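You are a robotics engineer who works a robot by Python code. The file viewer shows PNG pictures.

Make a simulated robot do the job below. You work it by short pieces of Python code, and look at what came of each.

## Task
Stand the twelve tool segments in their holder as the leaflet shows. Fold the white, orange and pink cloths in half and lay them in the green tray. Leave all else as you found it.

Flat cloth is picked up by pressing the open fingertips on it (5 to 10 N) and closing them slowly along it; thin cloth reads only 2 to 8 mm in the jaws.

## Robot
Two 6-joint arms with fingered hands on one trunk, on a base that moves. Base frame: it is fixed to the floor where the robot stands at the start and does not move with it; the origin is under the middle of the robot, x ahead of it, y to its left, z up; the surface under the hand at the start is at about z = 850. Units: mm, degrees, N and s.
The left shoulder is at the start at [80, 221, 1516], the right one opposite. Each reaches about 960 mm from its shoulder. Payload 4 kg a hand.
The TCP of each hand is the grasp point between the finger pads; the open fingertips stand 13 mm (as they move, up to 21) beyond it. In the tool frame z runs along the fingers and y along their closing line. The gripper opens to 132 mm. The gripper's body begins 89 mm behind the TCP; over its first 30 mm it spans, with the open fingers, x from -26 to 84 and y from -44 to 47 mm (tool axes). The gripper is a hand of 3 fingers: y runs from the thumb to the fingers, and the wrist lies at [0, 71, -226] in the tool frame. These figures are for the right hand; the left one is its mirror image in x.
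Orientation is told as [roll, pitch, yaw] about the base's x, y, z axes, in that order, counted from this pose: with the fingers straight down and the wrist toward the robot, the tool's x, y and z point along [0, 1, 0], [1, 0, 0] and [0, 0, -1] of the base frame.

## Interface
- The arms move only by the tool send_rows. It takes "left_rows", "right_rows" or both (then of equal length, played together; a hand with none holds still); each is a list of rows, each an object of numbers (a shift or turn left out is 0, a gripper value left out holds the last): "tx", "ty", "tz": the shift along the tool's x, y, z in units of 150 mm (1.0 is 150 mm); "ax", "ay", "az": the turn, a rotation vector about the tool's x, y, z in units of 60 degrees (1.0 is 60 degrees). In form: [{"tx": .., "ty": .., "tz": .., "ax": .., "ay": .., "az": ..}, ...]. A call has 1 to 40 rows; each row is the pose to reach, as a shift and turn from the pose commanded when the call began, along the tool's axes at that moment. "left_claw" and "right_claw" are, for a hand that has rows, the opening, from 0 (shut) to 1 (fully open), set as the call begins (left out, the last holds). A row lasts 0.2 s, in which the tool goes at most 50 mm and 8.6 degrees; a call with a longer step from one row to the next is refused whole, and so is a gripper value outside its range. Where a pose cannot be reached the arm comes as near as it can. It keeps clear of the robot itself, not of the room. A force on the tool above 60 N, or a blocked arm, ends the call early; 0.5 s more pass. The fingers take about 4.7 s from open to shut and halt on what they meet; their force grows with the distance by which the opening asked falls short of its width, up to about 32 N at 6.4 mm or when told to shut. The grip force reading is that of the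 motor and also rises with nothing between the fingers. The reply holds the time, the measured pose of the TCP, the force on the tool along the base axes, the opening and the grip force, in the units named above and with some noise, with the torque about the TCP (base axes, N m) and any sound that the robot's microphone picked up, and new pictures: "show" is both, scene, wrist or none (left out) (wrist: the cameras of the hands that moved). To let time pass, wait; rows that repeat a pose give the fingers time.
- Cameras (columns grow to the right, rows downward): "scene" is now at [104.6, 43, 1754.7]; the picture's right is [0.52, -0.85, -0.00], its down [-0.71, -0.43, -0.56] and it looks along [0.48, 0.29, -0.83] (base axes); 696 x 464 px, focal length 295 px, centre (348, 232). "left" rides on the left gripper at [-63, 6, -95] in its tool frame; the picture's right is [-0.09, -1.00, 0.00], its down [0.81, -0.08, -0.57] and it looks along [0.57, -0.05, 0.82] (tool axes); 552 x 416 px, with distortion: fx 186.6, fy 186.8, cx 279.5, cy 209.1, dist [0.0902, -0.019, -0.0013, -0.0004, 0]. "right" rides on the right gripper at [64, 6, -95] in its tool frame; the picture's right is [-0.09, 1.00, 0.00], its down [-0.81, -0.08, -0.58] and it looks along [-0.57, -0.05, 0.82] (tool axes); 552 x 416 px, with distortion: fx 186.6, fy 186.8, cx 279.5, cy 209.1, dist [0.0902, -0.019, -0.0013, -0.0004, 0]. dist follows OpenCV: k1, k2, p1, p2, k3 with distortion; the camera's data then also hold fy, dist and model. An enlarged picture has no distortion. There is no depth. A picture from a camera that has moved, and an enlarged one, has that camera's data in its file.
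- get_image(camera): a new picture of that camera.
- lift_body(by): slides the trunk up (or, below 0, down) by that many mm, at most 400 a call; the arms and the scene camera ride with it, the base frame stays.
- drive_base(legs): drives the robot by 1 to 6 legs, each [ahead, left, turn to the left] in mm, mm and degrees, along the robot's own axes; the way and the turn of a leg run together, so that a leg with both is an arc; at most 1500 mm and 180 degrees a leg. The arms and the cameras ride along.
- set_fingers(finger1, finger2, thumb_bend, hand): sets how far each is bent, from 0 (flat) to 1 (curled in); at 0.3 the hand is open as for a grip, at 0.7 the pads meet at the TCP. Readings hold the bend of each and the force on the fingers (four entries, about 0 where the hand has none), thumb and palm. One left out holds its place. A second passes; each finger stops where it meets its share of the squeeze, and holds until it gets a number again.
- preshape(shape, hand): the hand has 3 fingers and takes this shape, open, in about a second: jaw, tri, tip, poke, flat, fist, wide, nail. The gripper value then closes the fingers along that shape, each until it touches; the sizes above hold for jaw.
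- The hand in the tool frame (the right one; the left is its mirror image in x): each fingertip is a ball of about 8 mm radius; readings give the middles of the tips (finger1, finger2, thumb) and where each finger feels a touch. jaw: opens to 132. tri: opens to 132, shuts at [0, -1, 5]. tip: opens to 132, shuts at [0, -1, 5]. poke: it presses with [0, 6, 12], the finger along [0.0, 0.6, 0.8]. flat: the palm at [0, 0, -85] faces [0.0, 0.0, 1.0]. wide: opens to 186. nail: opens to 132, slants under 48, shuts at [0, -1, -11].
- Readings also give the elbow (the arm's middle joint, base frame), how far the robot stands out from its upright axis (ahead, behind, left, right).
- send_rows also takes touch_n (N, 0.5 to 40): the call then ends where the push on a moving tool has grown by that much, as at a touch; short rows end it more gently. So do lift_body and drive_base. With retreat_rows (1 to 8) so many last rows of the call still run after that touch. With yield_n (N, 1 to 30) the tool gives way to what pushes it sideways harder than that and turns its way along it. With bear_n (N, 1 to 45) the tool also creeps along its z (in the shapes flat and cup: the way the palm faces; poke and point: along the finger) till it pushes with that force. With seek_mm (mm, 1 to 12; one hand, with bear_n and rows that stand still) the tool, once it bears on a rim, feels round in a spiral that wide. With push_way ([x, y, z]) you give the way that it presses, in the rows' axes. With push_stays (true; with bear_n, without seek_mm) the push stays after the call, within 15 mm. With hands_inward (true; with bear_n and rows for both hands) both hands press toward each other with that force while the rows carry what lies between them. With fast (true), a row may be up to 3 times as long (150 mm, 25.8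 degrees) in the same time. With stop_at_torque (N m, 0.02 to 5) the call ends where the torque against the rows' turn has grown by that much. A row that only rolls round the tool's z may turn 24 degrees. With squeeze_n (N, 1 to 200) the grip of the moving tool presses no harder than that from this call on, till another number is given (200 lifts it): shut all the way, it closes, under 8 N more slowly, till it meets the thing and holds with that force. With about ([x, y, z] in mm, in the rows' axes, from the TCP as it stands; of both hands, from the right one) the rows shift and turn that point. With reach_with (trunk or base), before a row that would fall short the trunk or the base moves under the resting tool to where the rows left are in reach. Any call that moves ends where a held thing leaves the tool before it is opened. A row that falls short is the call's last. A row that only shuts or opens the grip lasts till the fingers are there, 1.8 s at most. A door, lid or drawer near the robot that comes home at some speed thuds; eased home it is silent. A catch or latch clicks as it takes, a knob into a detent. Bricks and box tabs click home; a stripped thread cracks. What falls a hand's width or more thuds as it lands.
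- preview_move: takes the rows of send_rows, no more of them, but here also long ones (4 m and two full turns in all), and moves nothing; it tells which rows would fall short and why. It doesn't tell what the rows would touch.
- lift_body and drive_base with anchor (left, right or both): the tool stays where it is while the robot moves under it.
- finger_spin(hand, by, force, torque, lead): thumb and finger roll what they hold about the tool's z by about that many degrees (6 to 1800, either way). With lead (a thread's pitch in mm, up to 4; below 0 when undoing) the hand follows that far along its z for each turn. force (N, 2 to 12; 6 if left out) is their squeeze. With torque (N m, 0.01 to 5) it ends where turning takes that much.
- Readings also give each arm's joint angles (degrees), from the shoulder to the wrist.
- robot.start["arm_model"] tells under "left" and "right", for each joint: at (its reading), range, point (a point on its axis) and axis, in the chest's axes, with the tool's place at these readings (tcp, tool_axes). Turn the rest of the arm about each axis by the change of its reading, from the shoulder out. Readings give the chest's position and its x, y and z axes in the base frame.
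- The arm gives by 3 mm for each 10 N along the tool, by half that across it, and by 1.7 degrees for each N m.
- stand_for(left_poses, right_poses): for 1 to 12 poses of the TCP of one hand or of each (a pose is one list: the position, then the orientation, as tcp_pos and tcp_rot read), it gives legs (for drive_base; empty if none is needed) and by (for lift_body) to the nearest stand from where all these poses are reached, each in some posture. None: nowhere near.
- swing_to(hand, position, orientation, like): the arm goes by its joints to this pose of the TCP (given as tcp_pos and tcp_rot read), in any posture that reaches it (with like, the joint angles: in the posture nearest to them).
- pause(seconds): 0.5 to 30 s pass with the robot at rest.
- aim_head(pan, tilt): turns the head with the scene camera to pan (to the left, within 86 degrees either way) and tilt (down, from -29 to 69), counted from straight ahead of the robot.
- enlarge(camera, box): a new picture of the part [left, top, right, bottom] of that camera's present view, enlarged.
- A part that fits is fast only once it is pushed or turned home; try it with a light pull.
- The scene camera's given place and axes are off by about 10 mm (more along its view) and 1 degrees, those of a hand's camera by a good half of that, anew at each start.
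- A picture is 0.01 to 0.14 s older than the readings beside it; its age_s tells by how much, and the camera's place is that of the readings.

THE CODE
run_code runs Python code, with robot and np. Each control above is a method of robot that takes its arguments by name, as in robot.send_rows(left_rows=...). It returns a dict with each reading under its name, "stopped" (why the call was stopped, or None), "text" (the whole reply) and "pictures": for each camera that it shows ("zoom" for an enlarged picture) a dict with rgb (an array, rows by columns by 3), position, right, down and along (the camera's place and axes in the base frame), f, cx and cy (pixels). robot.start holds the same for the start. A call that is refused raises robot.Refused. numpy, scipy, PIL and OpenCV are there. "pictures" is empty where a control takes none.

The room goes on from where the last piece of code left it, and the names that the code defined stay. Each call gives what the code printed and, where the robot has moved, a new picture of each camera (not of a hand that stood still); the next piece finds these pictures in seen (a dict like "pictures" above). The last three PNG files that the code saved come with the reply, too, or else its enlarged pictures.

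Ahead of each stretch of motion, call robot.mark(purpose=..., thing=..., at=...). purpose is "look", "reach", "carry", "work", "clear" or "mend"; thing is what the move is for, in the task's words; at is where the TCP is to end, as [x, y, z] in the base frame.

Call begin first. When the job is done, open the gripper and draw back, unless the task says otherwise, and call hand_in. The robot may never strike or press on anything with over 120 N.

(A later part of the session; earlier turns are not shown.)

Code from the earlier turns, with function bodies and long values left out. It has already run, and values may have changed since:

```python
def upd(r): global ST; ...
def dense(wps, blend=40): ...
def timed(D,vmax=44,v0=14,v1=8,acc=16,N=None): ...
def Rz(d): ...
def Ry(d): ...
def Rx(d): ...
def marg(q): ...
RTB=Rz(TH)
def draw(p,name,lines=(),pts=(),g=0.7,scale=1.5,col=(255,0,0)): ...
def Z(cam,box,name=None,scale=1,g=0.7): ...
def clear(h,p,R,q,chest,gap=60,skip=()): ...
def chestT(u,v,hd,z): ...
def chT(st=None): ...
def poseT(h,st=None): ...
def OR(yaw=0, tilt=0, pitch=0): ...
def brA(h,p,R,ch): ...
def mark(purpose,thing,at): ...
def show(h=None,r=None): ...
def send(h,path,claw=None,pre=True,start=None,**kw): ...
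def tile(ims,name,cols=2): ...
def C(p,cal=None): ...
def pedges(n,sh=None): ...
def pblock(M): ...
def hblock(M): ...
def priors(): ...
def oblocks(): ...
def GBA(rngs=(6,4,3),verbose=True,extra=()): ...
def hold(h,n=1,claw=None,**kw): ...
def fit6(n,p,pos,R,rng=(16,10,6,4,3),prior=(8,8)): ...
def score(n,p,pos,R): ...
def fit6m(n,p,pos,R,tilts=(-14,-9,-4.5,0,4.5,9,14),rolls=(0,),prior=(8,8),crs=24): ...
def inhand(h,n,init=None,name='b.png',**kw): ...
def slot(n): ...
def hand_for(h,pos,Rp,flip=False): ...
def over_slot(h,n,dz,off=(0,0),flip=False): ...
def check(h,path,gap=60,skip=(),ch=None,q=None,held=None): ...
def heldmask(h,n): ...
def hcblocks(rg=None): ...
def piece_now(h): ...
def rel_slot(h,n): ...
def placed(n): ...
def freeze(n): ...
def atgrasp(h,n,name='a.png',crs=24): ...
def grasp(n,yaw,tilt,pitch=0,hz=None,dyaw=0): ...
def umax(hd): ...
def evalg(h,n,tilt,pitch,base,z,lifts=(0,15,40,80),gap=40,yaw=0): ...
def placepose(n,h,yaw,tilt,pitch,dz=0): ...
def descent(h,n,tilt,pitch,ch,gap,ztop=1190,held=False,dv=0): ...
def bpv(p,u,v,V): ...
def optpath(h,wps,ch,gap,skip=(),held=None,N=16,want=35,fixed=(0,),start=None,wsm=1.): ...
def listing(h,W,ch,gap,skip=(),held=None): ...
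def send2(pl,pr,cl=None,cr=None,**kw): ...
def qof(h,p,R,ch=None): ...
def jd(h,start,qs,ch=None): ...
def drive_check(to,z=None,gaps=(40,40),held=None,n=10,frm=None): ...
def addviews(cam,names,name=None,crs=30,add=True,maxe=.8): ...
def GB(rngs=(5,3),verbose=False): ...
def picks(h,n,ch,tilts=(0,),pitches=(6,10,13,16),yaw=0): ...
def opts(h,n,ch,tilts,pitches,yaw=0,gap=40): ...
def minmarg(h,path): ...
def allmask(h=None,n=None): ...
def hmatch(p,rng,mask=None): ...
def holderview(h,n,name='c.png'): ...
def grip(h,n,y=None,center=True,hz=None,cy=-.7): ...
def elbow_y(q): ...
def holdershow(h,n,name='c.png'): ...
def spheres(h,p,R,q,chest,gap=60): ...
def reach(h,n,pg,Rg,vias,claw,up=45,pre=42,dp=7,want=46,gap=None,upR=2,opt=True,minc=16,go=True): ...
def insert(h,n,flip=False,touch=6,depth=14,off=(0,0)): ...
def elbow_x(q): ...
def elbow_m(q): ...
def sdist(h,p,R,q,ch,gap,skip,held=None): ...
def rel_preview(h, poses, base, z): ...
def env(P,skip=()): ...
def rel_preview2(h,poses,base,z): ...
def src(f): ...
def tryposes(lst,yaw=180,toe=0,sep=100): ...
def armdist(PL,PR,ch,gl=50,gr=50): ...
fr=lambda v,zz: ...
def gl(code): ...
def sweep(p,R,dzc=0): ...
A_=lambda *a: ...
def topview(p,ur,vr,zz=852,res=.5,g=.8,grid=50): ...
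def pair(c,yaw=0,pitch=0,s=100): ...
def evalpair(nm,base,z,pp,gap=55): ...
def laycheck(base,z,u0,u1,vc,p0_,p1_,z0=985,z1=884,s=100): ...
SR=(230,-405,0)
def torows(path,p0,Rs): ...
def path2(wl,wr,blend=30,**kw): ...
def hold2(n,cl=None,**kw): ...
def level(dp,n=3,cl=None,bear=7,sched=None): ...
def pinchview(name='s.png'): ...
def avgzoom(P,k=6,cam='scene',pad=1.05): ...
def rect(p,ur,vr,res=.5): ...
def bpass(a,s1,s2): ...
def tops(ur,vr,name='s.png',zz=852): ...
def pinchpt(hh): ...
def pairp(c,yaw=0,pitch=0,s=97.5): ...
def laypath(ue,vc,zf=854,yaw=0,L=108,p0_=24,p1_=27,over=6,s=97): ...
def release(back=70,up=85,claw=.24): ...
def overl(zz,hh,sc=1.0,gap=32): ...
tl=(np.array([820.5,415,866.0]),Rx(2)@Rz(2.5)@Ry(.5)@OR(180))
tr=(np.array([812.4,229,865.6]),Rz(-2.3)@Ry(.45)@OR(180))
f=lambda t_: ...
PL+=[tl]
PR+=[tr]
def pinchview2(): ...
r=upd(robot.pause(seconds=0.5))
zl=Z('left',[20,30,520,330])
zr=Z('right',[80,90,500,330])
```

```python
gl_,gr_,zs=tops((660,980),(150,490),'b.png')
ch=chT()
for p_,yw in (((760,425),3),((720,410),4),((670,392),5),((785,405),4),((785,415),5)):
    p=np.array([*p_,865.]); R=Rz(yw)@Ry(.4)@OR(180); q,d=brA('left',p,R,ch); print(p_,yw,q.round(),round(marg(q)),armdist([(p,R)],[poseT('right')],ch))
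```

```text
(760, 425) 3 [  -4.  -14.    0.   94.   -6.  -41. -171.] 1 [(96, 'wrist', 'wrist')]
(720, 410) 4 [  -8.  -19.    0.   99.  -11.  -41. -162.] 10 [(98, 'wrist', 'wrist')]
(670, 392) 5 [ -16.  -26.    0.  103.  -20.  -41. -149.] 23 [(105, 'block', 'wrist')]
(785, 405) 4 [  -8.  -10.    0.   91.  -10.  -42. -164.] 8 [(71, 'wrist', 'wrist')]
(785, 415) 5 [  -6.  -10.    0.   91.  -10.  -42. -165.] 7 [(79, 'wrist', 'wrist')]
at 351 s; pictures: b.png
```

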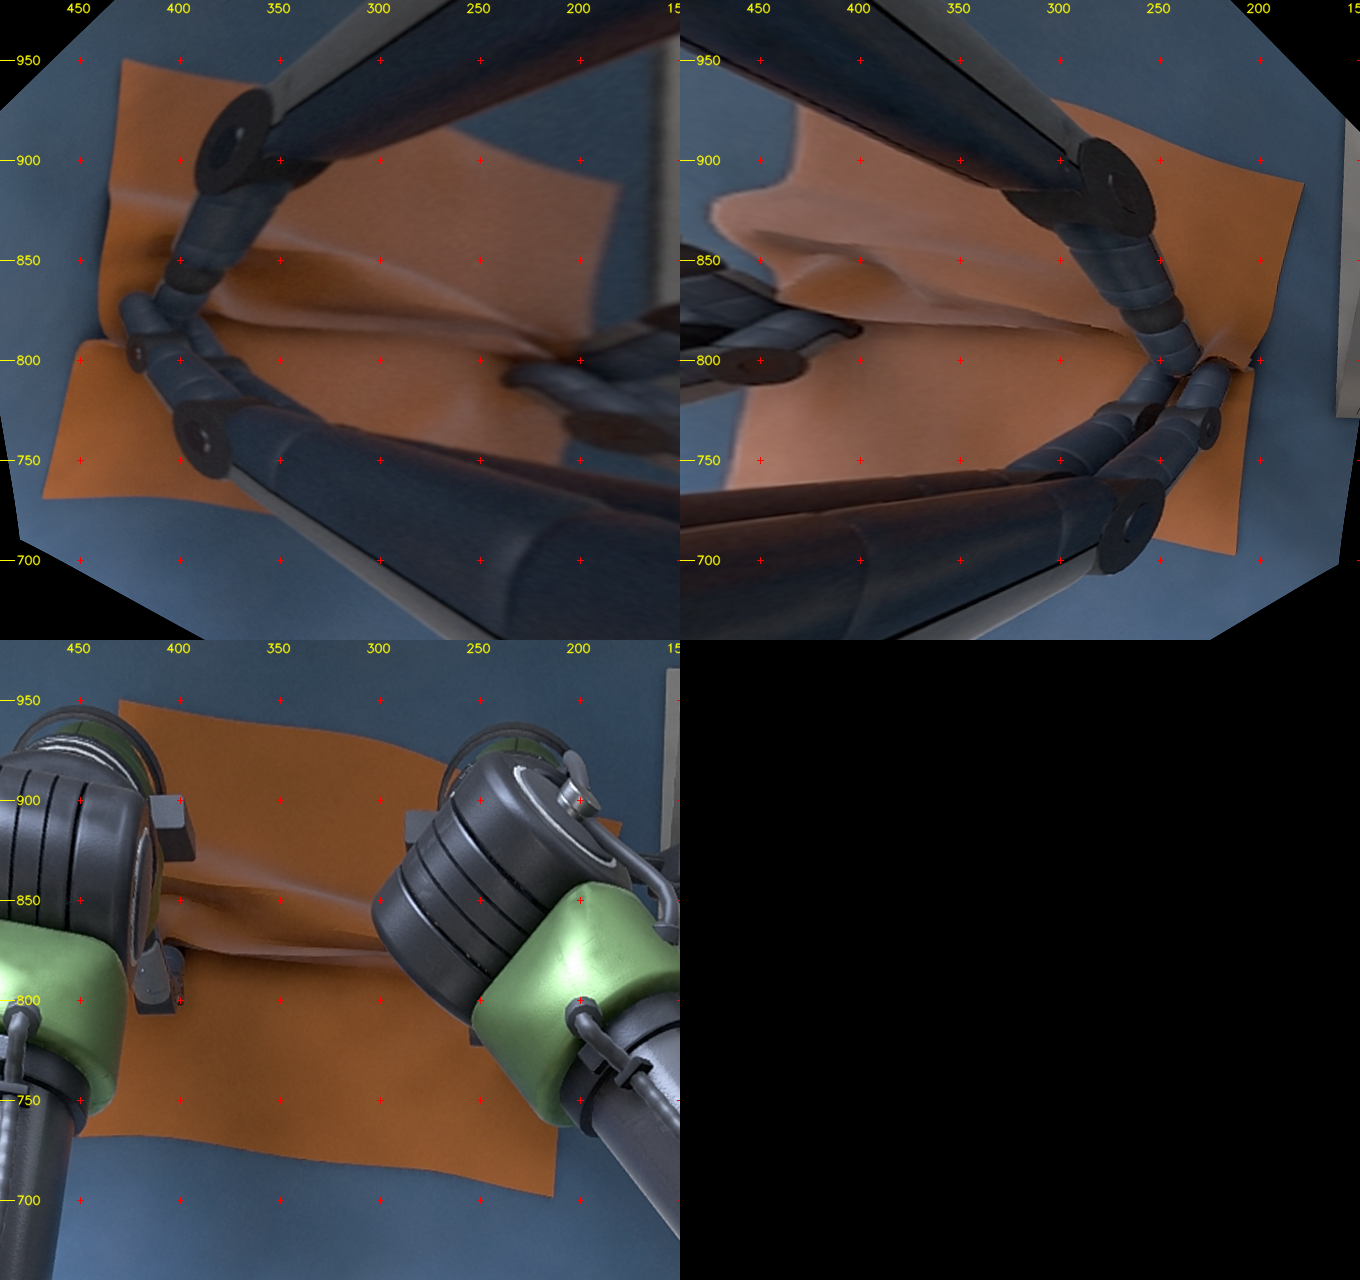

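```python
h='left'; p0,Rc=poseT(h); Rn=Rz(6)@Ry(.3)@OR(180); t_=np.array([764,424,865.2])
path=[(p0+[0,0,1],Rc)]*2+timed(dense([(p0+[0,0,1],Rc),(p0+[-2,0,32],Ry(-3)@Rz(2)@Rc),(t_+[0,0,26],Ry(-2)@Rn),(t_+[0,0,3],Rn)],14),vmax=28,v0=6,v1=3,acc=7)+[(t_,Rn)]
check(h,path,14); assert minmarg(h,path)>2.5
mark('mend','orange cloth',t_); r=send(h,path,claw=.11)
p0,Rc=poseT(h)
path=[(p0,Rc)]+timed(dense([(p0,Rc),(p0+[-48,-12,0],Rz(3)@Rc),(p0+[-88,-34,0],Rz(7)@Rc)],30),vmax=10,v0=3,v1=3,acc=2)
r=send(h,path,bear_n=5)
gl_,gr_,zs=tops((620,960),(150,490),'b.png')
```

```text
left n 10 dmax 579 margin 4.2 qend [  -5.  -13.    0.   94.  -10.  -42. -165.] min [  -7.  -14.    0.   85.  -11.  -44. -168.] max [  -5.   -4.    0.   98.  -10.  -42. -165.] maxstep 4.0
  clear [(0, 'table', 'tip', 0), (199, 'leaf', 'block', 0), (214, 'frame', 'body', 0), (222, 'wall', 'finger', 0), (233, 'stand', 'finger', 0)]
t 354.0 stopped None base [331.8 215.2   0.5] chestz 1558.2
left [764.3 424.1 865.2] z [-0.003 -0.    -1.   ] y [-0.994 -0.106  0.003] F [-1.8  1.   3.8] M [-0.08 -0.12  0.01] gap 14.6 grip 0.0 q [  -5.  -13.    0.   94.  -10.  -42. -165.]
t 357.1 stopped None base [331.8 215.2   0.5] chestz 1558.1
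left [678.8 390.4 865.4] z [-0.     0.002 -1.   ] y [-0.976 -0.22   0.   ] F [1.9 2.7 6.1] M [-0.14 -0.29 -0.03] gap 14.6 grip 0.0 q [ -18.  -24.    0.  102.  -27.  -45. -136.]
at 357 s; pictures: scene, left, b.png
```

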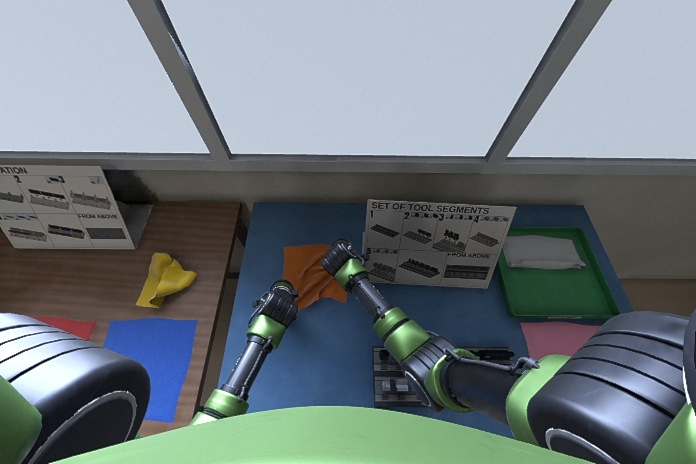

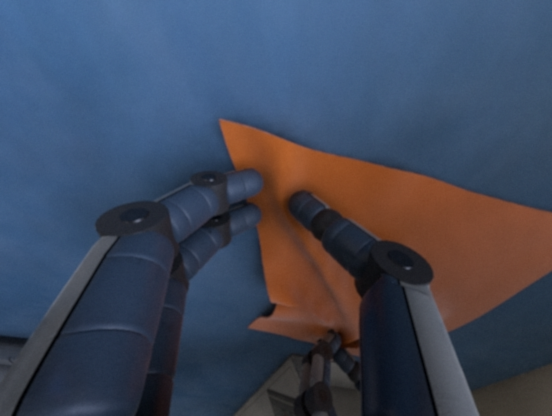

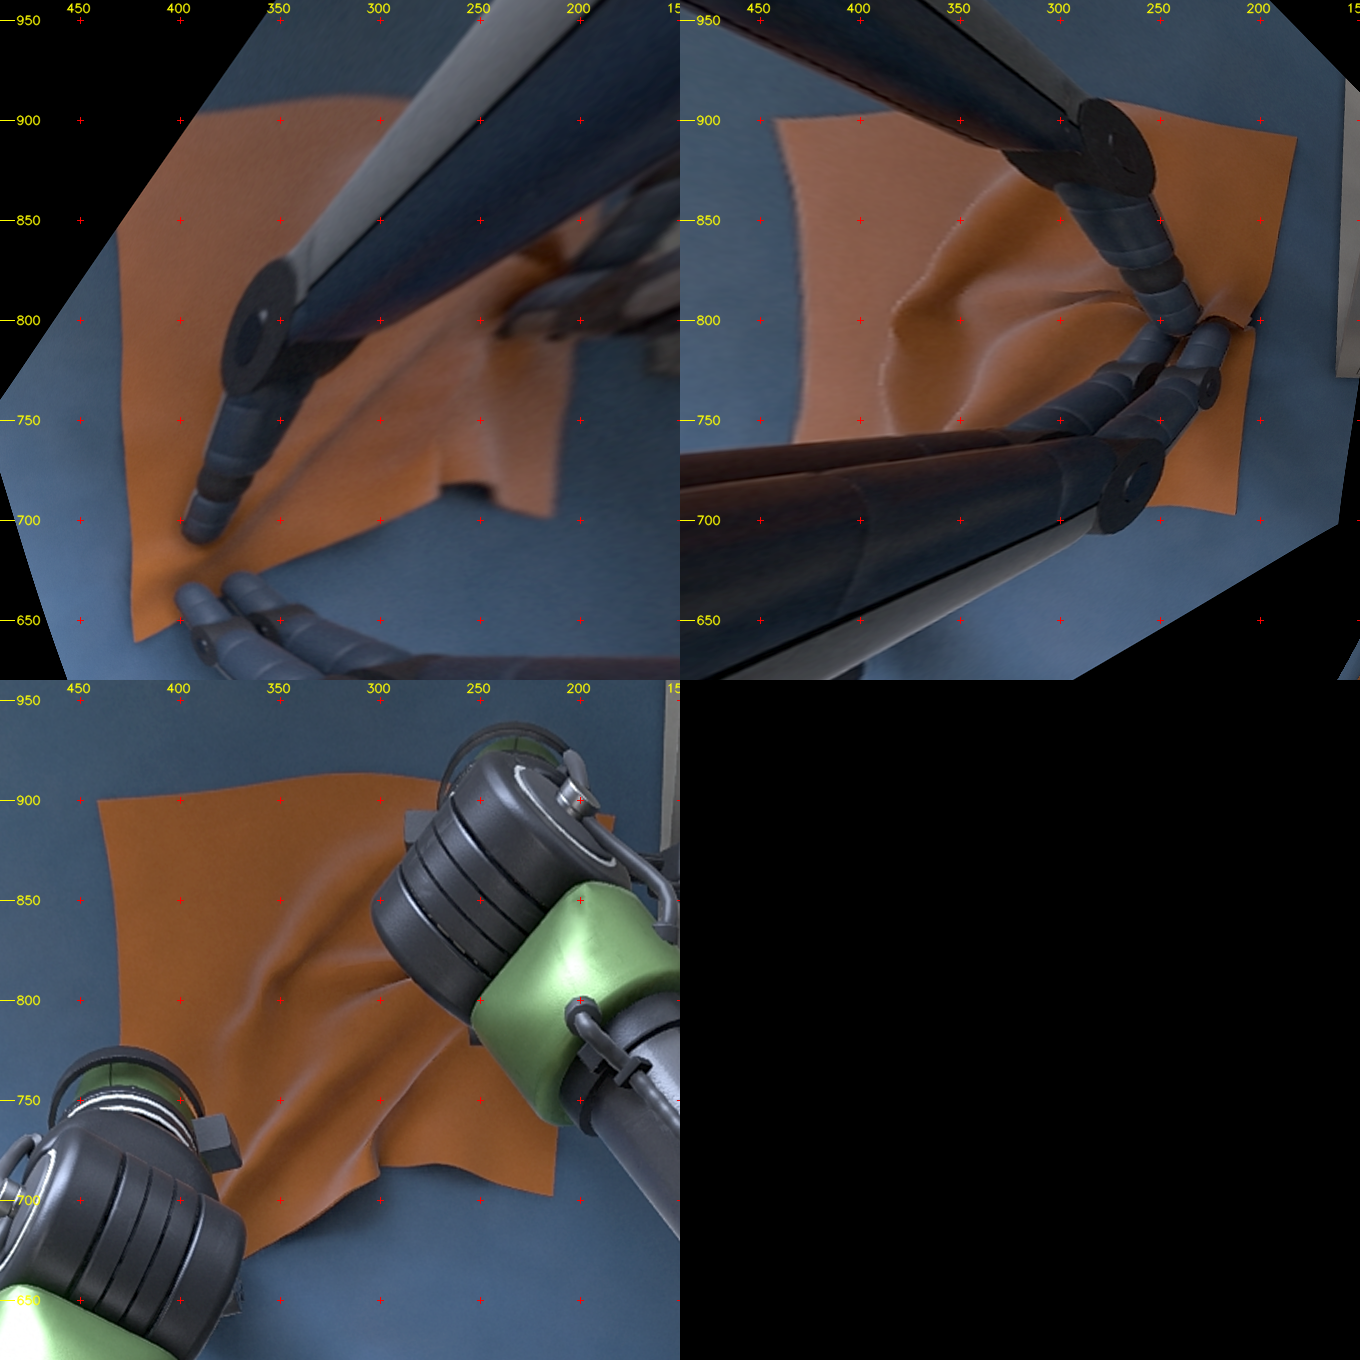

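```python
p0,Rc=poseT(h); Rn=Rz(3.5)@Ry(.6)@OR(180); t_=np.array([774,402,865.4])
path=[(p0+[0,0,11],Rc)]+timed(dense([(p0+[0,0,11],Rc),(p0+[4,0,28],Rc),(t_+[0,0,26],Ry(-1)@Rn),(t_+[0,0,3],Rn)],14),vmax=24,v0=12,v1=3,acc=6)+[(t_,Rn)]
check(h,path,55); assert minmarg(h,path)>2.5
mark('reach','orange cloth',t_); r=send(h,path,claw=.42); M0=RTB.T@np.array(r['left_torque']); F0=RTB.T@np.array(r['left_ft_force'])
r=hold(h,2,bear_n=8)
gl_,gr_,zs=tops((620,960),(150,490),'b.png')
```

```text
left n 10 dmax 552 margin 8.2 qend [  -8.  -11.    0.   92.  -11.  -43. -164.] min [ -18.  -25.    0.   92.  -27.  -48. -164.] max [  -8.  -11.    0.  106.  -10.  -43. -137.] maxstep 6.0
  clear [(1, 'table', 'tip', 9), (200, 'leaf', 'block', 9), (222, 'stand', 'tip', 7), (234, 'holder', 'finger', 0), (258, 'p20', 'finger', 0), (259, 'frame', 'body', 7), (266, 'wall', 'finger', 7)]
t 359.5 stopped None base [331.8 215.2   0.5] chestz 1558.2
left [771.4 402.3 864.8] z [-0.012 -0.001 -1.   ] y [-0.998 -0.065  0.012] F [-2.5  2.6  6.8] M [-0.12 -0.06 -0.05] gap 55.8 grip 0.1 q [  -8.  -11.    0.   92.  -11.  -43. -163.]
t 360.0 stopped None base [331.8 215.2   0.5] chestz 1558.1
left [771.5 402.3 864.8] z [-0.014 -0.001 -1.   ] y [-0.998 -0.063  0.014] F [-3.2  2.5  7.9] M [-0.09 -0.19 -0.01] gap 55.8 grip 0.0 q [  -8.  -11.    0.   92.  -11.  -43. -163.]
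  tips [[-12.4, 36.2, 5.0], [12.7, 35.9, 4.9], [-0.4, -36.9, 3.4]] ff [0.0, 0.0, 0.2, 0.0, 0.0, 0.0]
at 360 s; pictures: scene, left, b.png
```

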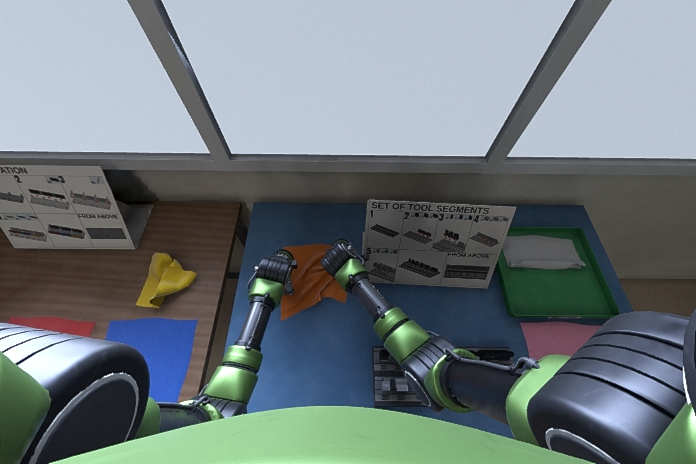

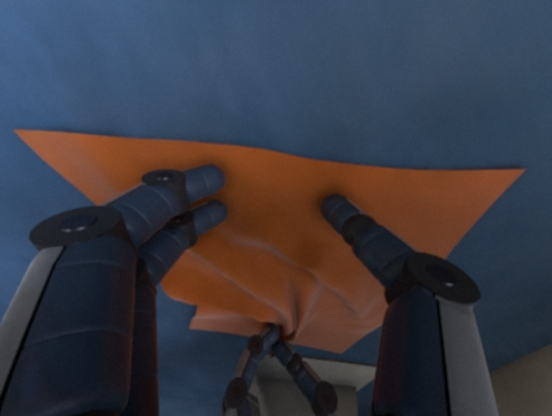

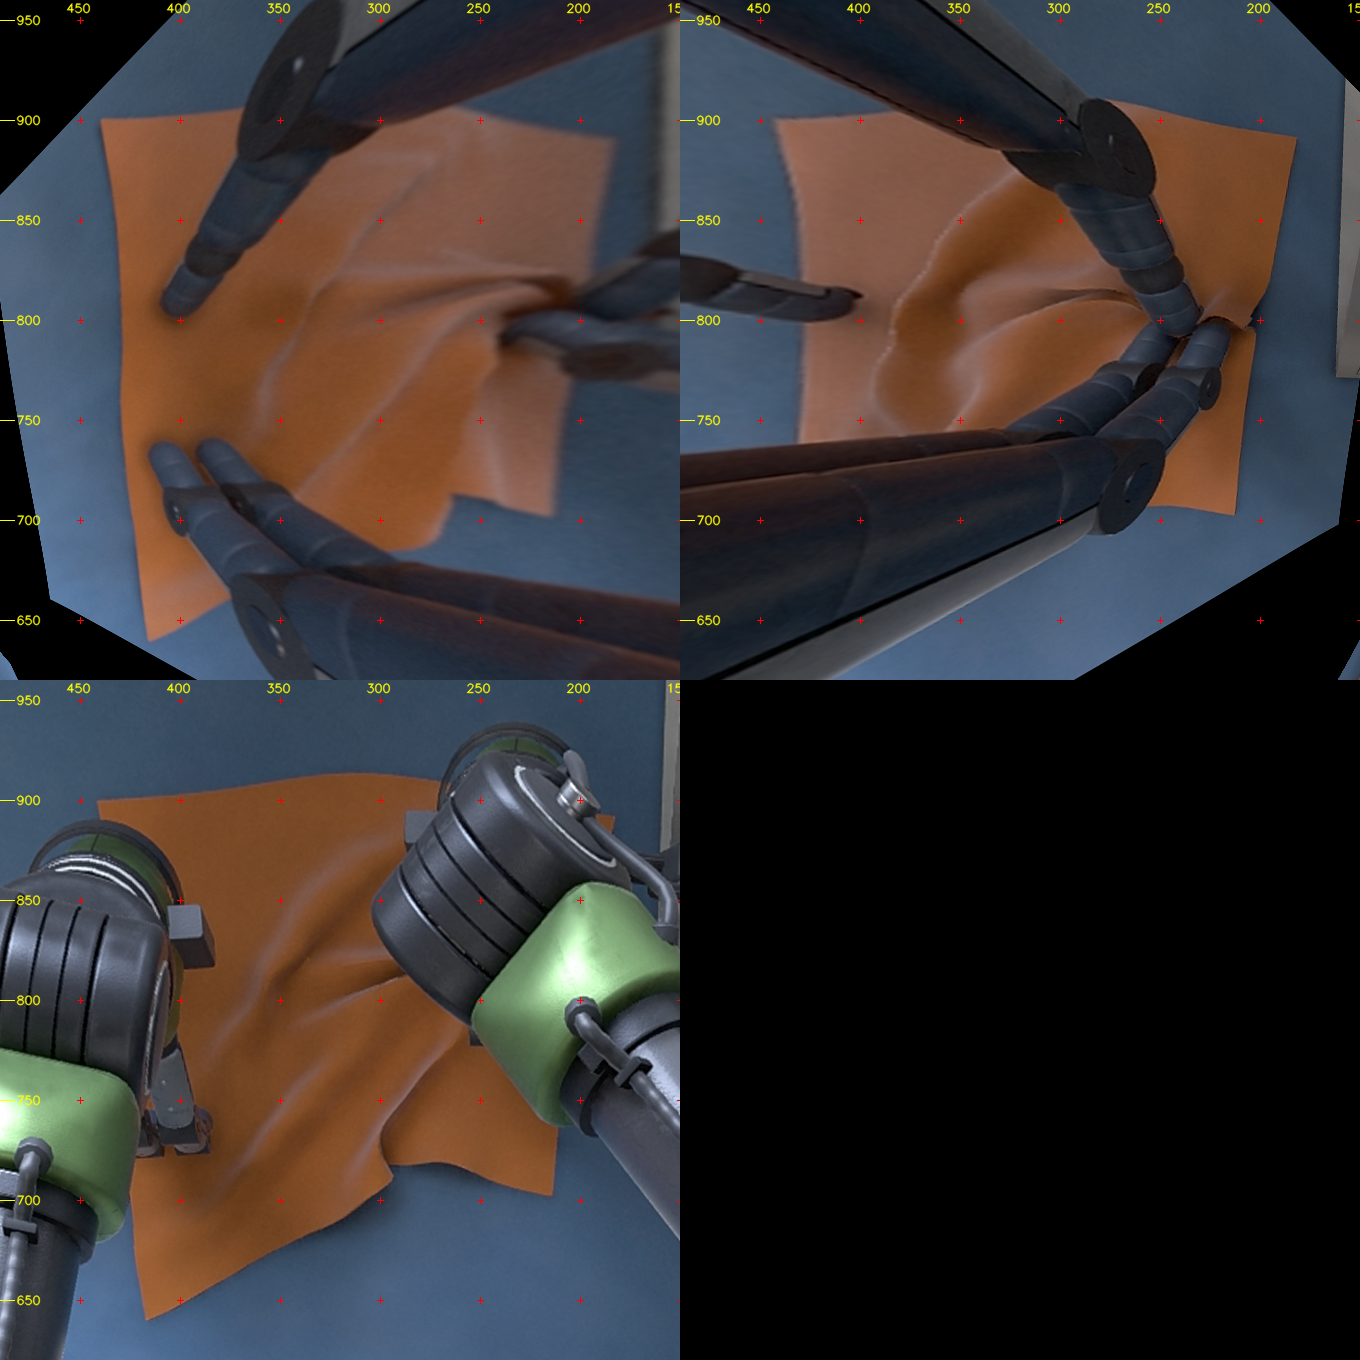

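```python
def pinch(hs,bear=8):
    z_=dict(tx=0.,ty=0.,tz=0.,ax=0.,ay=0.,az=0.)
    for k in range(3):
        a_={}
        for hh in hs: a_[hh+'_rows']=[z_]*3; a_[hh+'_claw']=0.
        r=upd(robot.send_rows(**a_,bear_n=bear))
        print(r['time'],r['stopped'],[(r[hh+'_finger_gap'],r[hh+'_grip_force']) for hh in hs])
        if not r['stopped'] and min(r[hh+'_grip_force'] for hh in hs)>20: break
    show()
    for hh in hs: print('  ',hh,'tips',r[hh+'_fingertips'])
    return r
mark('work','orange cloth',poseT('left')[0])
r=pinch(['left'])
pinchview2(); gl_,gr_,zs=tops((620,960),(150,490),'b.png')
```

```text
363.8 None [(11.9, 32.2)]
t 363.8 stopped None base [331.8 215.2   0.5] chestz 1558.1
left [771.  402.2 862.6] z [-0.016 -0.001 -1.   ] y [-0.998 -0.065  0.016] F [-4.4  2.3  7.7] M [-0.11  0.07 -0.03] gap 11.9 grip 32.2 q [  -8.  -11.    0.   92.  -11.  -42. -163.]
right [812.2 229.1 865. ] z [-0.012  0.    -1.   ] y [-0.999  0.038  0.012] F [0.6 0.  0.6] M [ 0.01  0.07 -0.02] gap 8.8 grip 32.0 q [ -35.    6.    0.   74.  -30.  -51. -129.]
   left tips [[-12.0, 19.6, 3.2], [12.2, 19.5, 2.7], [-0.4, 7.4, -2.3]]
at 364 s; pictures: scene, left, a.png, b.png
```

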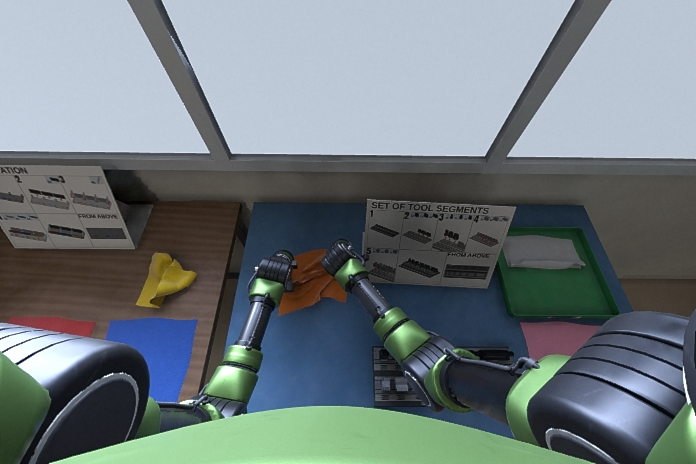

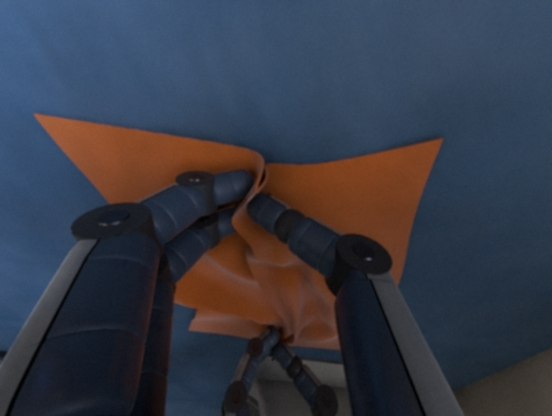

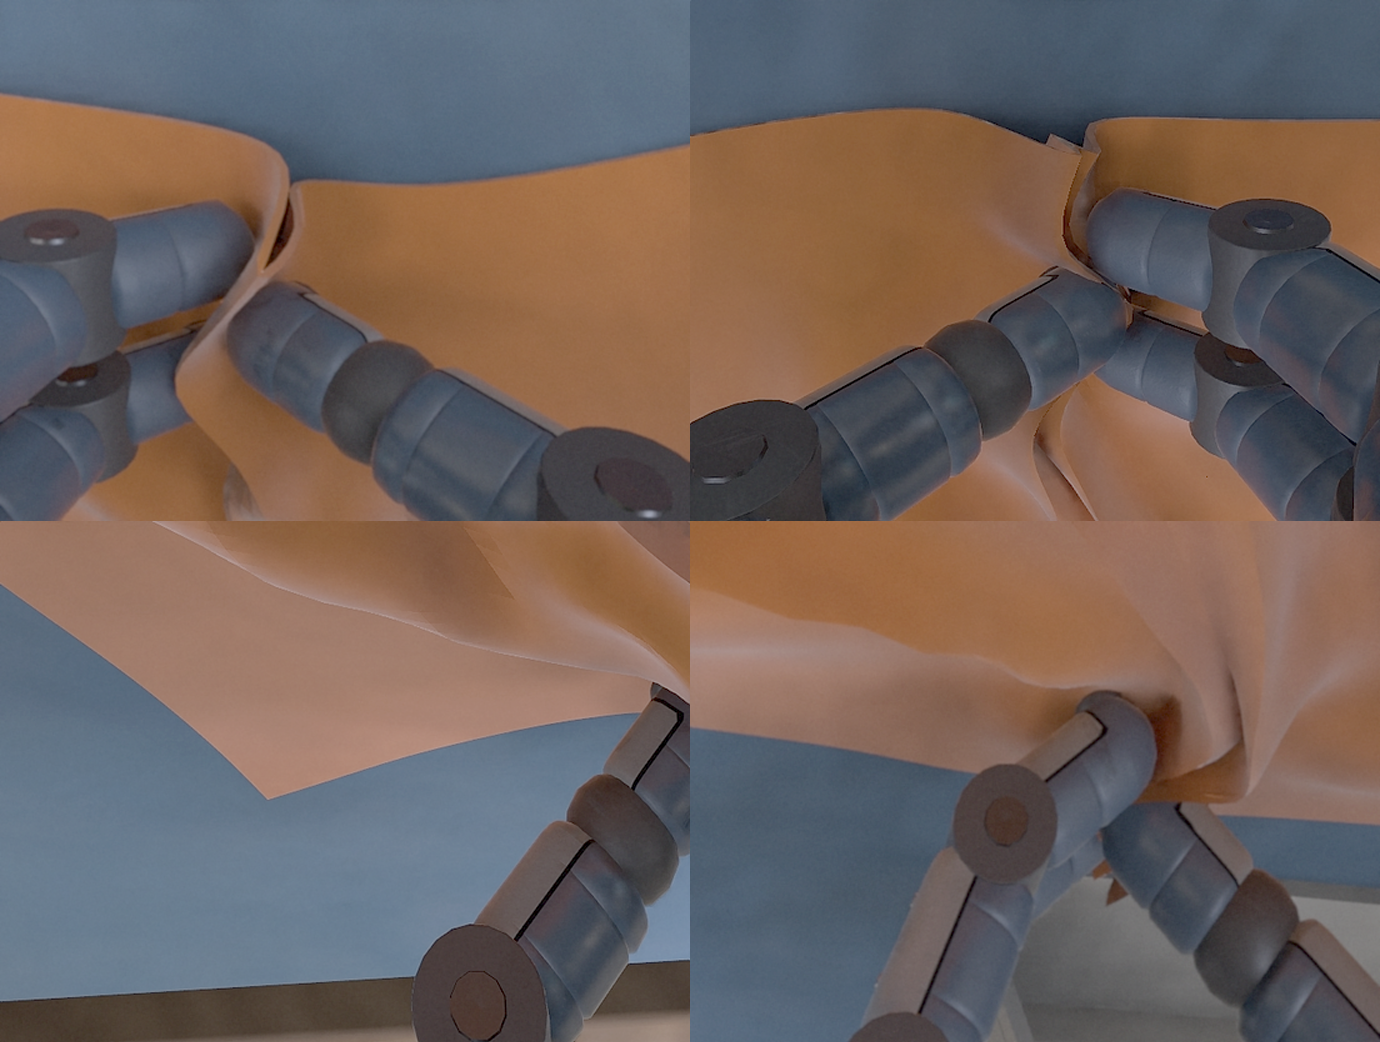

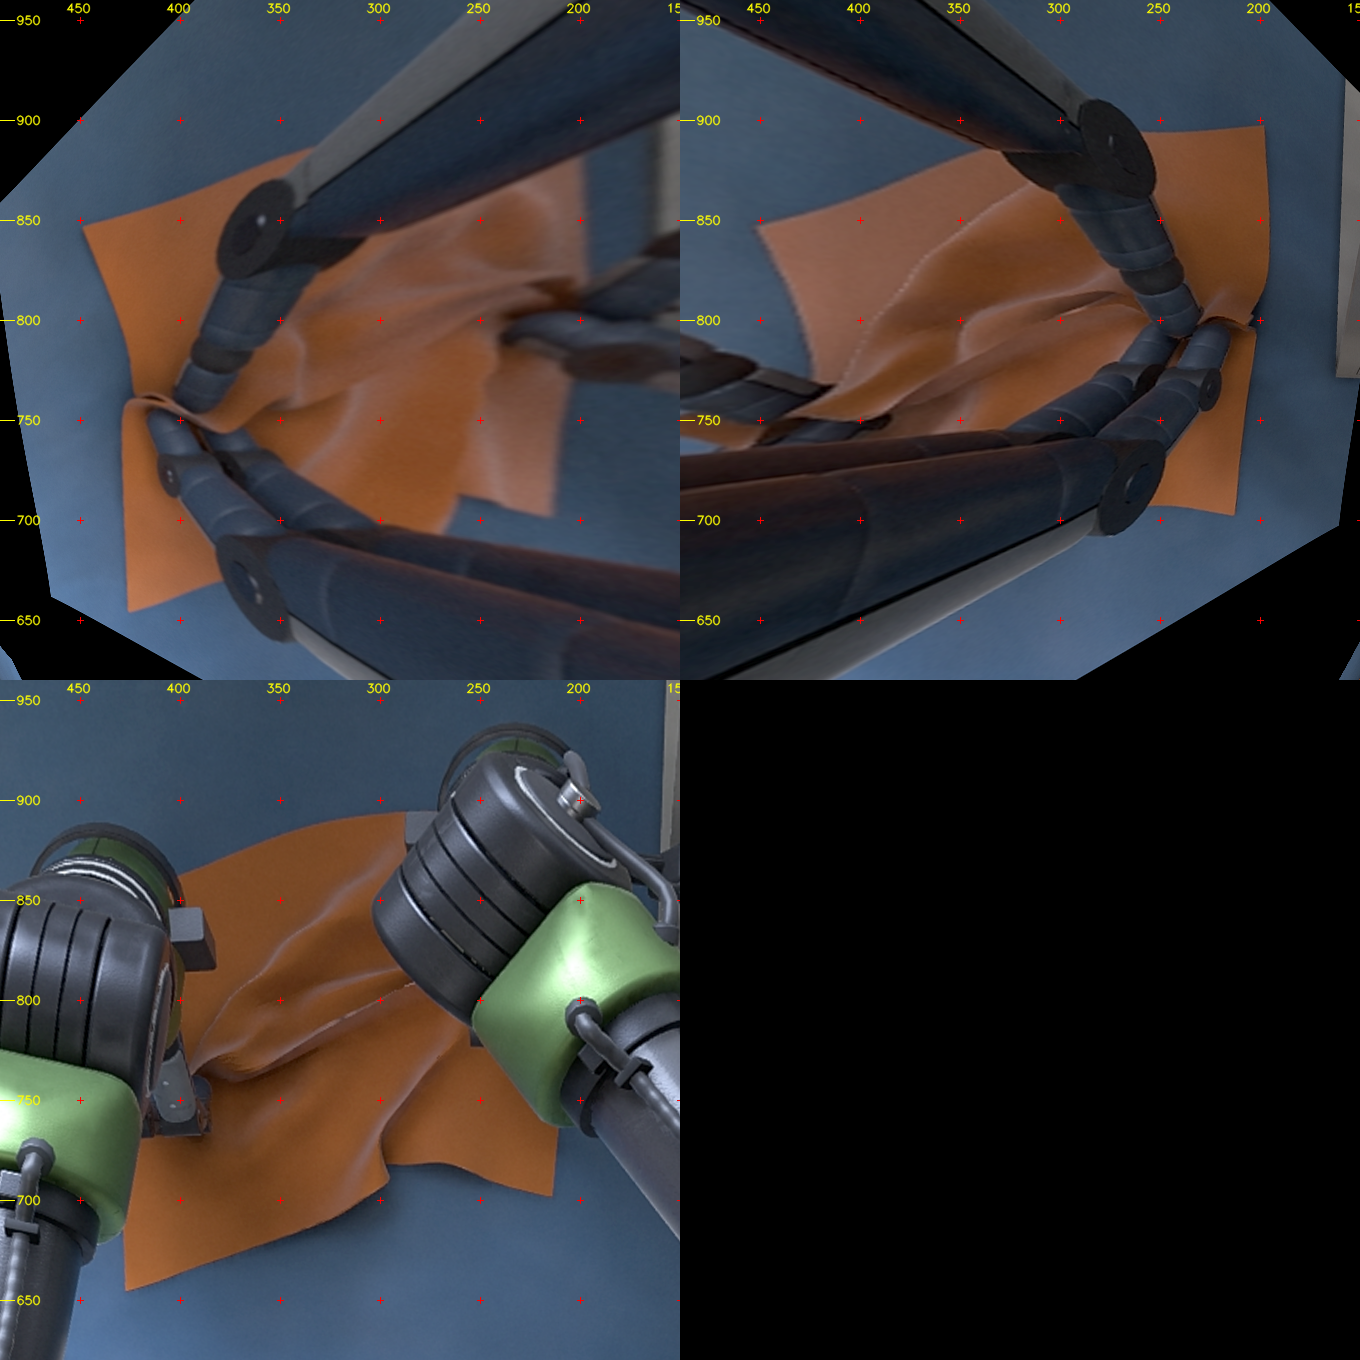

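```python
pl0,Rl0=poseT('left'); pr0,Rr0=poseT('right')
m1=pairp((770,302,945),5,6,94); m2=pairp((745,270,1030),2,15,97); tg=pairp((720,142,1062),0,20,97.5)
PL,PR=path2([(pl0+[1,0,30],Rl0),m1[0],m2[0],tg[0]],[(pr0+[-3,-4,30],Rr0),m1[1],m2[1],tg[1]],blend=40,vmax=22,v0=4,v1=6,acc=2.2)
check('left',PL,12);check('right',PR,12); print(minmarg('left',PL),minmarg('right',PR))
print([round(float(np.linalg.norm(a_[0]+a_[1]@pinchpt('left')-b_[0]-b_[1]@pinchpt('right')))) for a_,b_ in zip(PL,PR)])
```

```text
left n 21 dmax 550 margin 8.2 qend [ -49.  -17.    0.  124.  -45.  -66. -129.] min [ -49.  -23.    0.   93.  -45.  -66. -164.] max [  -8.  -11.    0.  126.  -10.  -43. -129.] maxstep 5.0
  clear [(3, 'table', 'tip', 0), (144, 'leaf', 'tip', 20), (197, 'stand', 'tip', 20), (231, 'p20', 'finger', 20), (248, 'frame', 'finger', 6), (250, 'holder', 'tip', 20), (271, 'wall', 'finger', 0)]
right n 21 dmax 613 margin 13.1 qend [ -15.  -31.    0.  134.  -19.  -45. -158.] min [ -37.  -31.    0.   76.  -33.  -59. -158.] max [ -15.    5.    0.  134.  -19.  -45. -130.] maxstep 5.0
  clear [(6, 'table', 'tip', 0), (13, 'leaf', 'cam', 0), (50, 'stand', 'tip', 0), (169, 'p20', 'fore', 0), (169, 'p30', 'fore', 0), (175, 'p40', 'fore', 4), (190, 'd40', 'fore', 8)]
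8.174037807689501 13.085360080932787
[177, 177, 178, 180, 182, 184, 186, 188, 190, 191, 192, 192, 192, 192, 193, 194, 194, 194, 195, 195, 195]
at 364 s; pictures: none, as the robot has not moved
```

```python
import inspect
show()
print(len(PL),len(PR))
print(PL[0][0],PL[-1][0],PR[0][0],PR[-1][0])
```

```text
t 363.8 stopped None base [331.8 215.2   0.5] chestz 1558.1
left [771.  402.2 862.6] z [-0.016 -0.001 -1.   ] y [-0.998 -0.065  0.016] F [-4.4  2.3  7.7] M [-0.11  0.07 -0.03] gap 11.9 grip 32.2 q [  -8.  -11.    0.   92.  -11.  -42. -163.]
right [812.2 229.1 865. ] z [-0.012  0.    -1.   ] y [-0.999  0.038  0.012] F [0.6 0.  0.6] M [ 0.01  0.07 -0.02] gap 8.8 grip 32.0 q [ -35.    6.    0.   74.  -30.  -51. -129.]
21 21
[771.21432198 402.15794894 867.50047991] [ 732.25193389  239.5        1067.73635258] [811.67514949 228.39161773 869.97702713] [ 733.35883661   44.5        1068.42301296]
at 364 s; pictures: none, as the robot has not moved
```

```python
mark('work','orange cloth',PR[-1][0])
r=send2(PL,PR)
```

```text
t 368.4 stopped None base [331.8 215.2   0.5] chestz 1558.0
left [ 731.9  237.9 1066.3] z [ 0.34   0.004 -0.94 ] y [-0.94  -0.005 -0.34 ] F [-1.8 -0.7  0.7] M [-0.21 -0.12 -0.14] gap 9.2 grip 32.3 q [ -49.  -16.    0.  124.  -45.  -67. -129.]
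right [ 733.4   44.2 1067.8] z [ 0.344  0.005 -0.939] y [-0.939  0.005 -0.344] F [-0.   3.3 -0.2] M [-0.06  0.02 -0.09] gap 8.8 grip 31.8 q [ -15.  -31.    0.  134.  -19.  -45. -158.]
at 368 s; pictures: scene, right, left
```

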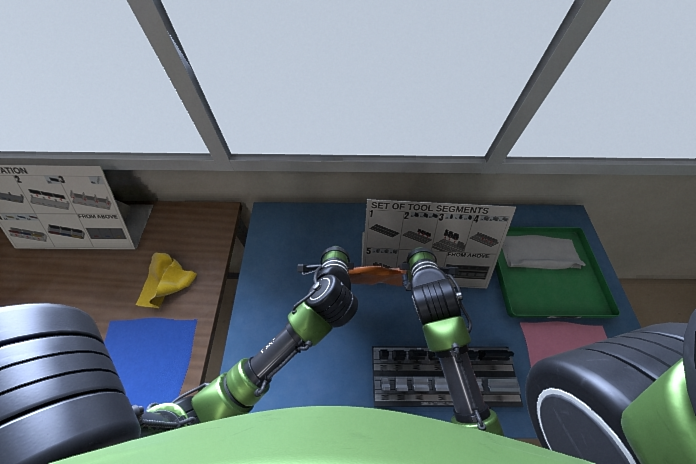

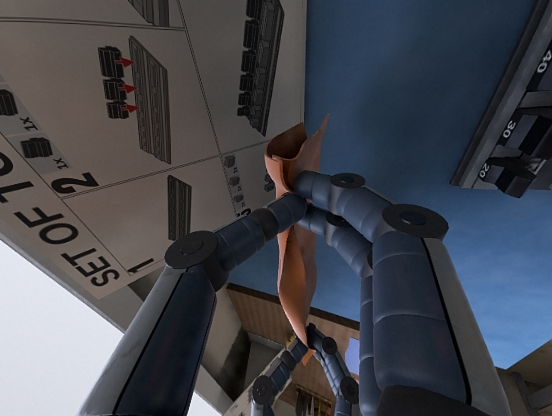

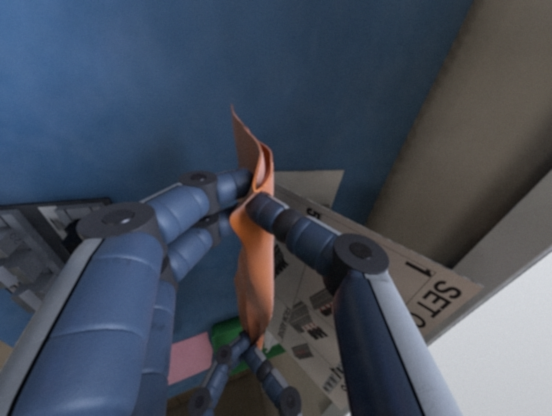

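```python
a=robot.enlarge(camera='scene',box=[310,230,450,323])
b=robot.enlarge(camera='right',box=[220,90,380,210])
c=robot.enlarge(camera='left',box=[180,85,340,205])
l,c=drive_check(SR,gaps=(12,12))
```

```text
drive [-104. -620.   -0.] [(117, 'right', 'leaf', 'tip', np.float64(0.0)), (125, 'right', 'stand', 'tip', np.float64(0.0)), (131, 'left', 'leaf', 'tip', np.float64(0.1)), (142, 'left', 'stand', 'tip', np.float64(0.2)), (153, 'left', 'p80', 'tip', np.float64(0.8))]
at 369 s; pictures: 848_zoom.png, 849_zoom.png, 850_zoom.png
```

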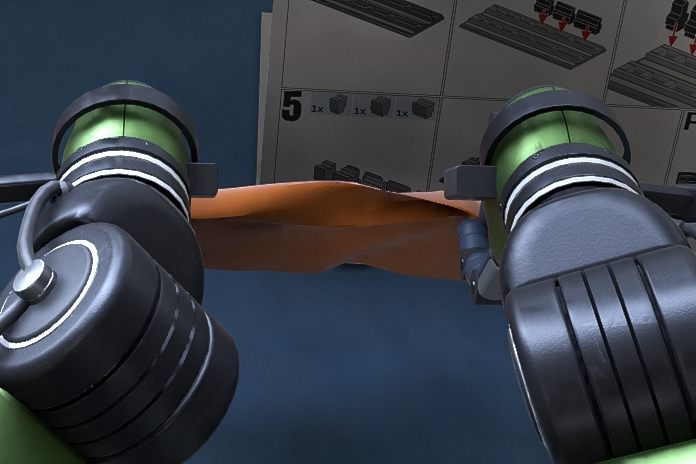

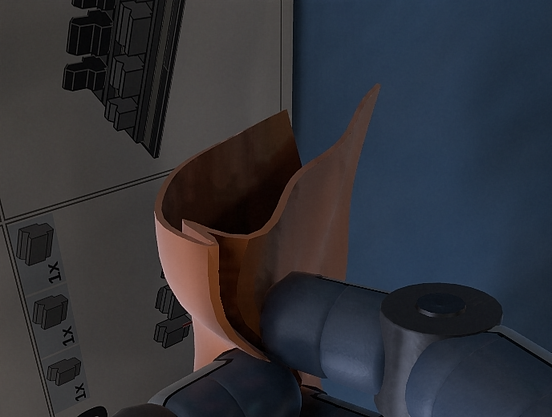

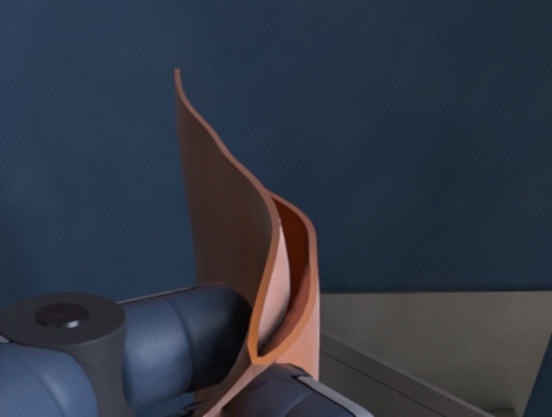

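```python
ch_=chestT(235,-398,0,1558)
for ue in (828,840,850):
  for p1,dz in ((27,0),(20,0),(15,0),(27,10),(20,10)):
    pp=pairp((ue-110,-472,883+dz),-0.5,p1,97)
    s=''
    for hh,(p,R) in zip(('left','right'),pp):
        q,d=brA(hh,p,R,ch_)
        s+=f"{hh} m{round(marg(q))} {[x for x in clear(hh,p,R,q,ch_,10,('table',))[:2]]} {clear(hh,p,R,q,ch_,32,('table',))[0]} | "
    print(ue,p1,dz,s)
```

```text
828 27 0 left m59 [(14, 'tray', 'finger'), (106, 'leaf', 'tip')] (10, 'tray', 'finger') | right m50 [(13, 'tray', 'finger'), (278, 'holder', 'finger')] (9, 'tray', 'finger') | 
828 20 0 left m60 [(18, 'tray', 'tip'), (106, 'leaf', 'tip')] (14, 'tray', 'tip') | right m24 [(17, 'tray', 'tip'), (280, 'holder', 'finger')] (14, 'tray', 'tip') | 
828 15 0 left m51 [(17, 'tray', 'tip'), (105, 'leaf', 'cam')] (15, 'tray', 'tip') | right m15 [(17, 'tray', 'tip'), (282, 'holder', 'finger')] (14, 'tray', 'tip') | 
828 27 10 left m59 [(23, 'tray', 'finger'), (108, 'leaf', 'tip')] (19, 'tray', 'finger') | right m45 [(22, 'tray', 'finger'), (280, 'holder', 'finger')] (19, 'tray', 'finger') | 
828 20 10 left m58 [(28, 'tray', 'tip'), (108, 'leaf', 'tip')] (23, 'tray', 'finger') | right m22 [(27, 'tray', 'finger'), (282, 'holder', 'finger')] (22, 'tray', 'finger') | 
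840 27 0 left m61 [(17, 'tray', 'finger'), (101, 'stand', 'tip')] (13, 'tray', 'tip') | right m48 [(17, 'tray', 'finger'), (282, 'holder', 'finger')] (13, 'tray', 'tip') | 
840 20 0 left m59 [(18, 'tray', 'tip'), (101, 'leaf', 'cam')] (14, 'tray', 'tip') | right m23 [(17, 'tray', 'tip'), (284, 'holder', 'finger')] (14, 'tray', 'tip') | 
840 15 0 left m49 [(17, 'tray', 'tip'), (95, 'leaf', 'cam')] (15, 'tray', 'tip') | right m14 [(17, 'tray', 'tip'), (283, 'leaf', 'block')] (14, 'tray', 'tip') | 
840 27 10 left m60 [(27, 'tray', 'finger'), (104, 'leaf', 'tip')] (23, 'tray', 'tip') | right m43 [(26, 'tray', 'finger'), (284, 'holder', 'finger')] (23, 'tray', 'tip') | 
840 20 10 left m57 [(28, 'tray', 'tip'), (104, 'leaf', 'tip')] (24, 'tray', 'tip') | right m21 [(27, 'tray', 'tip'), (286, 'holder', 'finger')] (24, 'tray', 'tip') | 
850 27 0 left m62 [(18, 'tray', 'tip'), (98, 'stand', 'tip')] (13, 'tray', 'tip') | right m46 [(18, 'tray', 'tip'), (286, 'holder', 'finger')] (13, 'tray', 'tip') | 
850 20 0 left m58 [(18, 'tray', 'tip'), (93, 'leaf', 'cam')] (14, 'tray', 'tip') | right m22 [(17, 'tray', 'tip'), (283, 'leaf', 'block')] (14, 'tray', 'tip') | 
850 15 0 left m49 [(17, 'tray', 'tip'), (87, 'leaf', 'cam')] (15, 'tray', 'tip') | right m14 [(17, 'tray', 'tip'), (279, 'leaf', 'block')] (14, 'tray', 'tip') | 
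850 27 10 left m61 [(28, 'tray', 'tip'), (101, 'leaf', 'tip')] (23, 'tray', 'tip') | right m41 [(28, 'tray', 'tip'), (287, 'holder', 'finger')] (23, 'tray', 'tip') | 
850 20 10 left m56 [(28, 'tray', 'tip'), (97, 'leaf', 'cam')] (24, 'tray', 'tip') | right m20 [(27, 'tray', 'tip'), (285, 'leaf', 'block')] (24, 'tray', 'tip') |
at 369 s; pictures: none, as the robot has not moved
```

```python
l,c=drive_check((230,-405,0),gaps=(12,12))
pr_,_=poseT('right')
mark('carry','orange cloth',pr_+[-102,-620,0])
r=upd(robot.drive_base(legs=[l])); show(); print(r['stopped'])
```

```text
drive [-104. -620.   -0.] [(117, 'right', 'leaf', 'tip', np.float64(0.0)), (125, 'right', 'stand', 'tip', np.float64(0.0)), (131, 'left', 'leaf', 'tip', np.float64(0.1)), (142, 'left', 'stand', 'tip', np.float64(0.2)), (153, 'left', 'p80', 'tip', np.float64(0.8))]
t 372.7 stopped None base [ 230.  -406.1    0. ] chestz 1558.0
left [ 632.8 -387.4 1066. ] z [ 0.339 -0.001 -0.941] y [-0.941  0.002 -0.339] F [-1.4 -2.1  0.6] M [-0.09 -0.12 -0.05] gap 9.2 grip 32.3 q [ -49.  -16.    0.  124.  -45.  -67. -129.]
right [ 632.6 -581.6 1068.7] z [ 0.344  0.001 -0.939] y [-0.939  0.011 -0.344] F [-0.2  2.6  0.1] M [ 0.11  0.02 -0.01] gap 8.8 grip 31.8 q [ -15.  -31.    0.  134.  -19.  -45. -158.]
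None
at 373 s; pictures: scene, right, left
```

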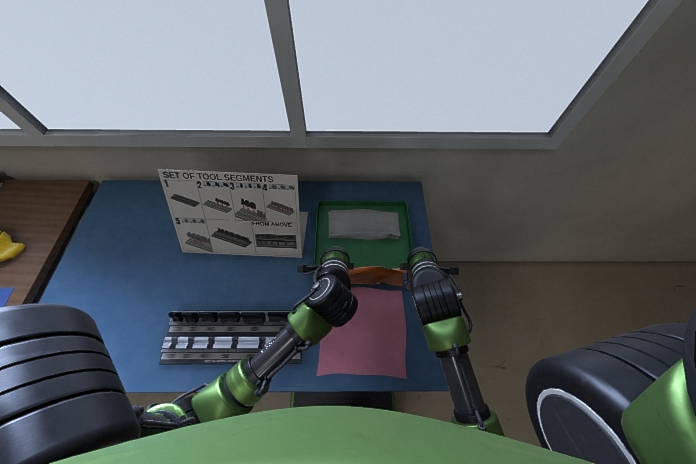

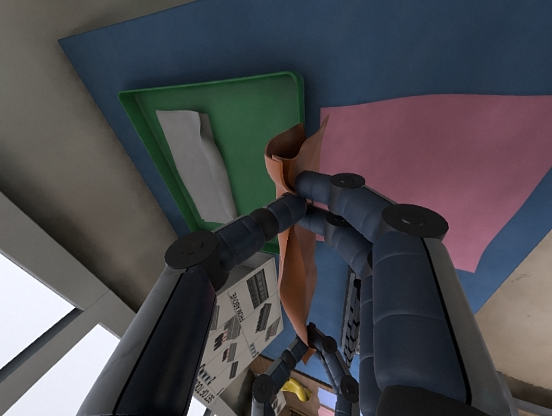

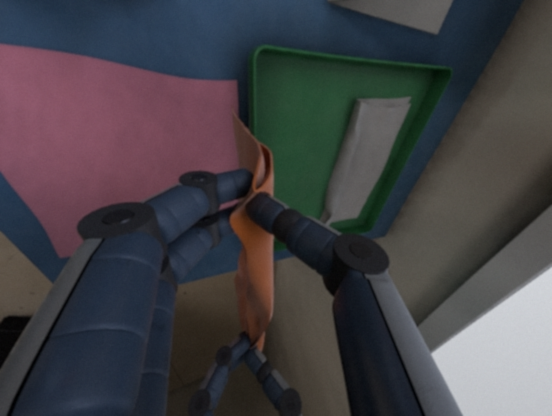

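```python
_=tops((640,1000),(-670,-280),zz=857,name='a.png')
_=tops((640,1000),(-670,-280),zz=883,name='b.png')
```

```text
at 373 s; pictures: a.png, b.png
```

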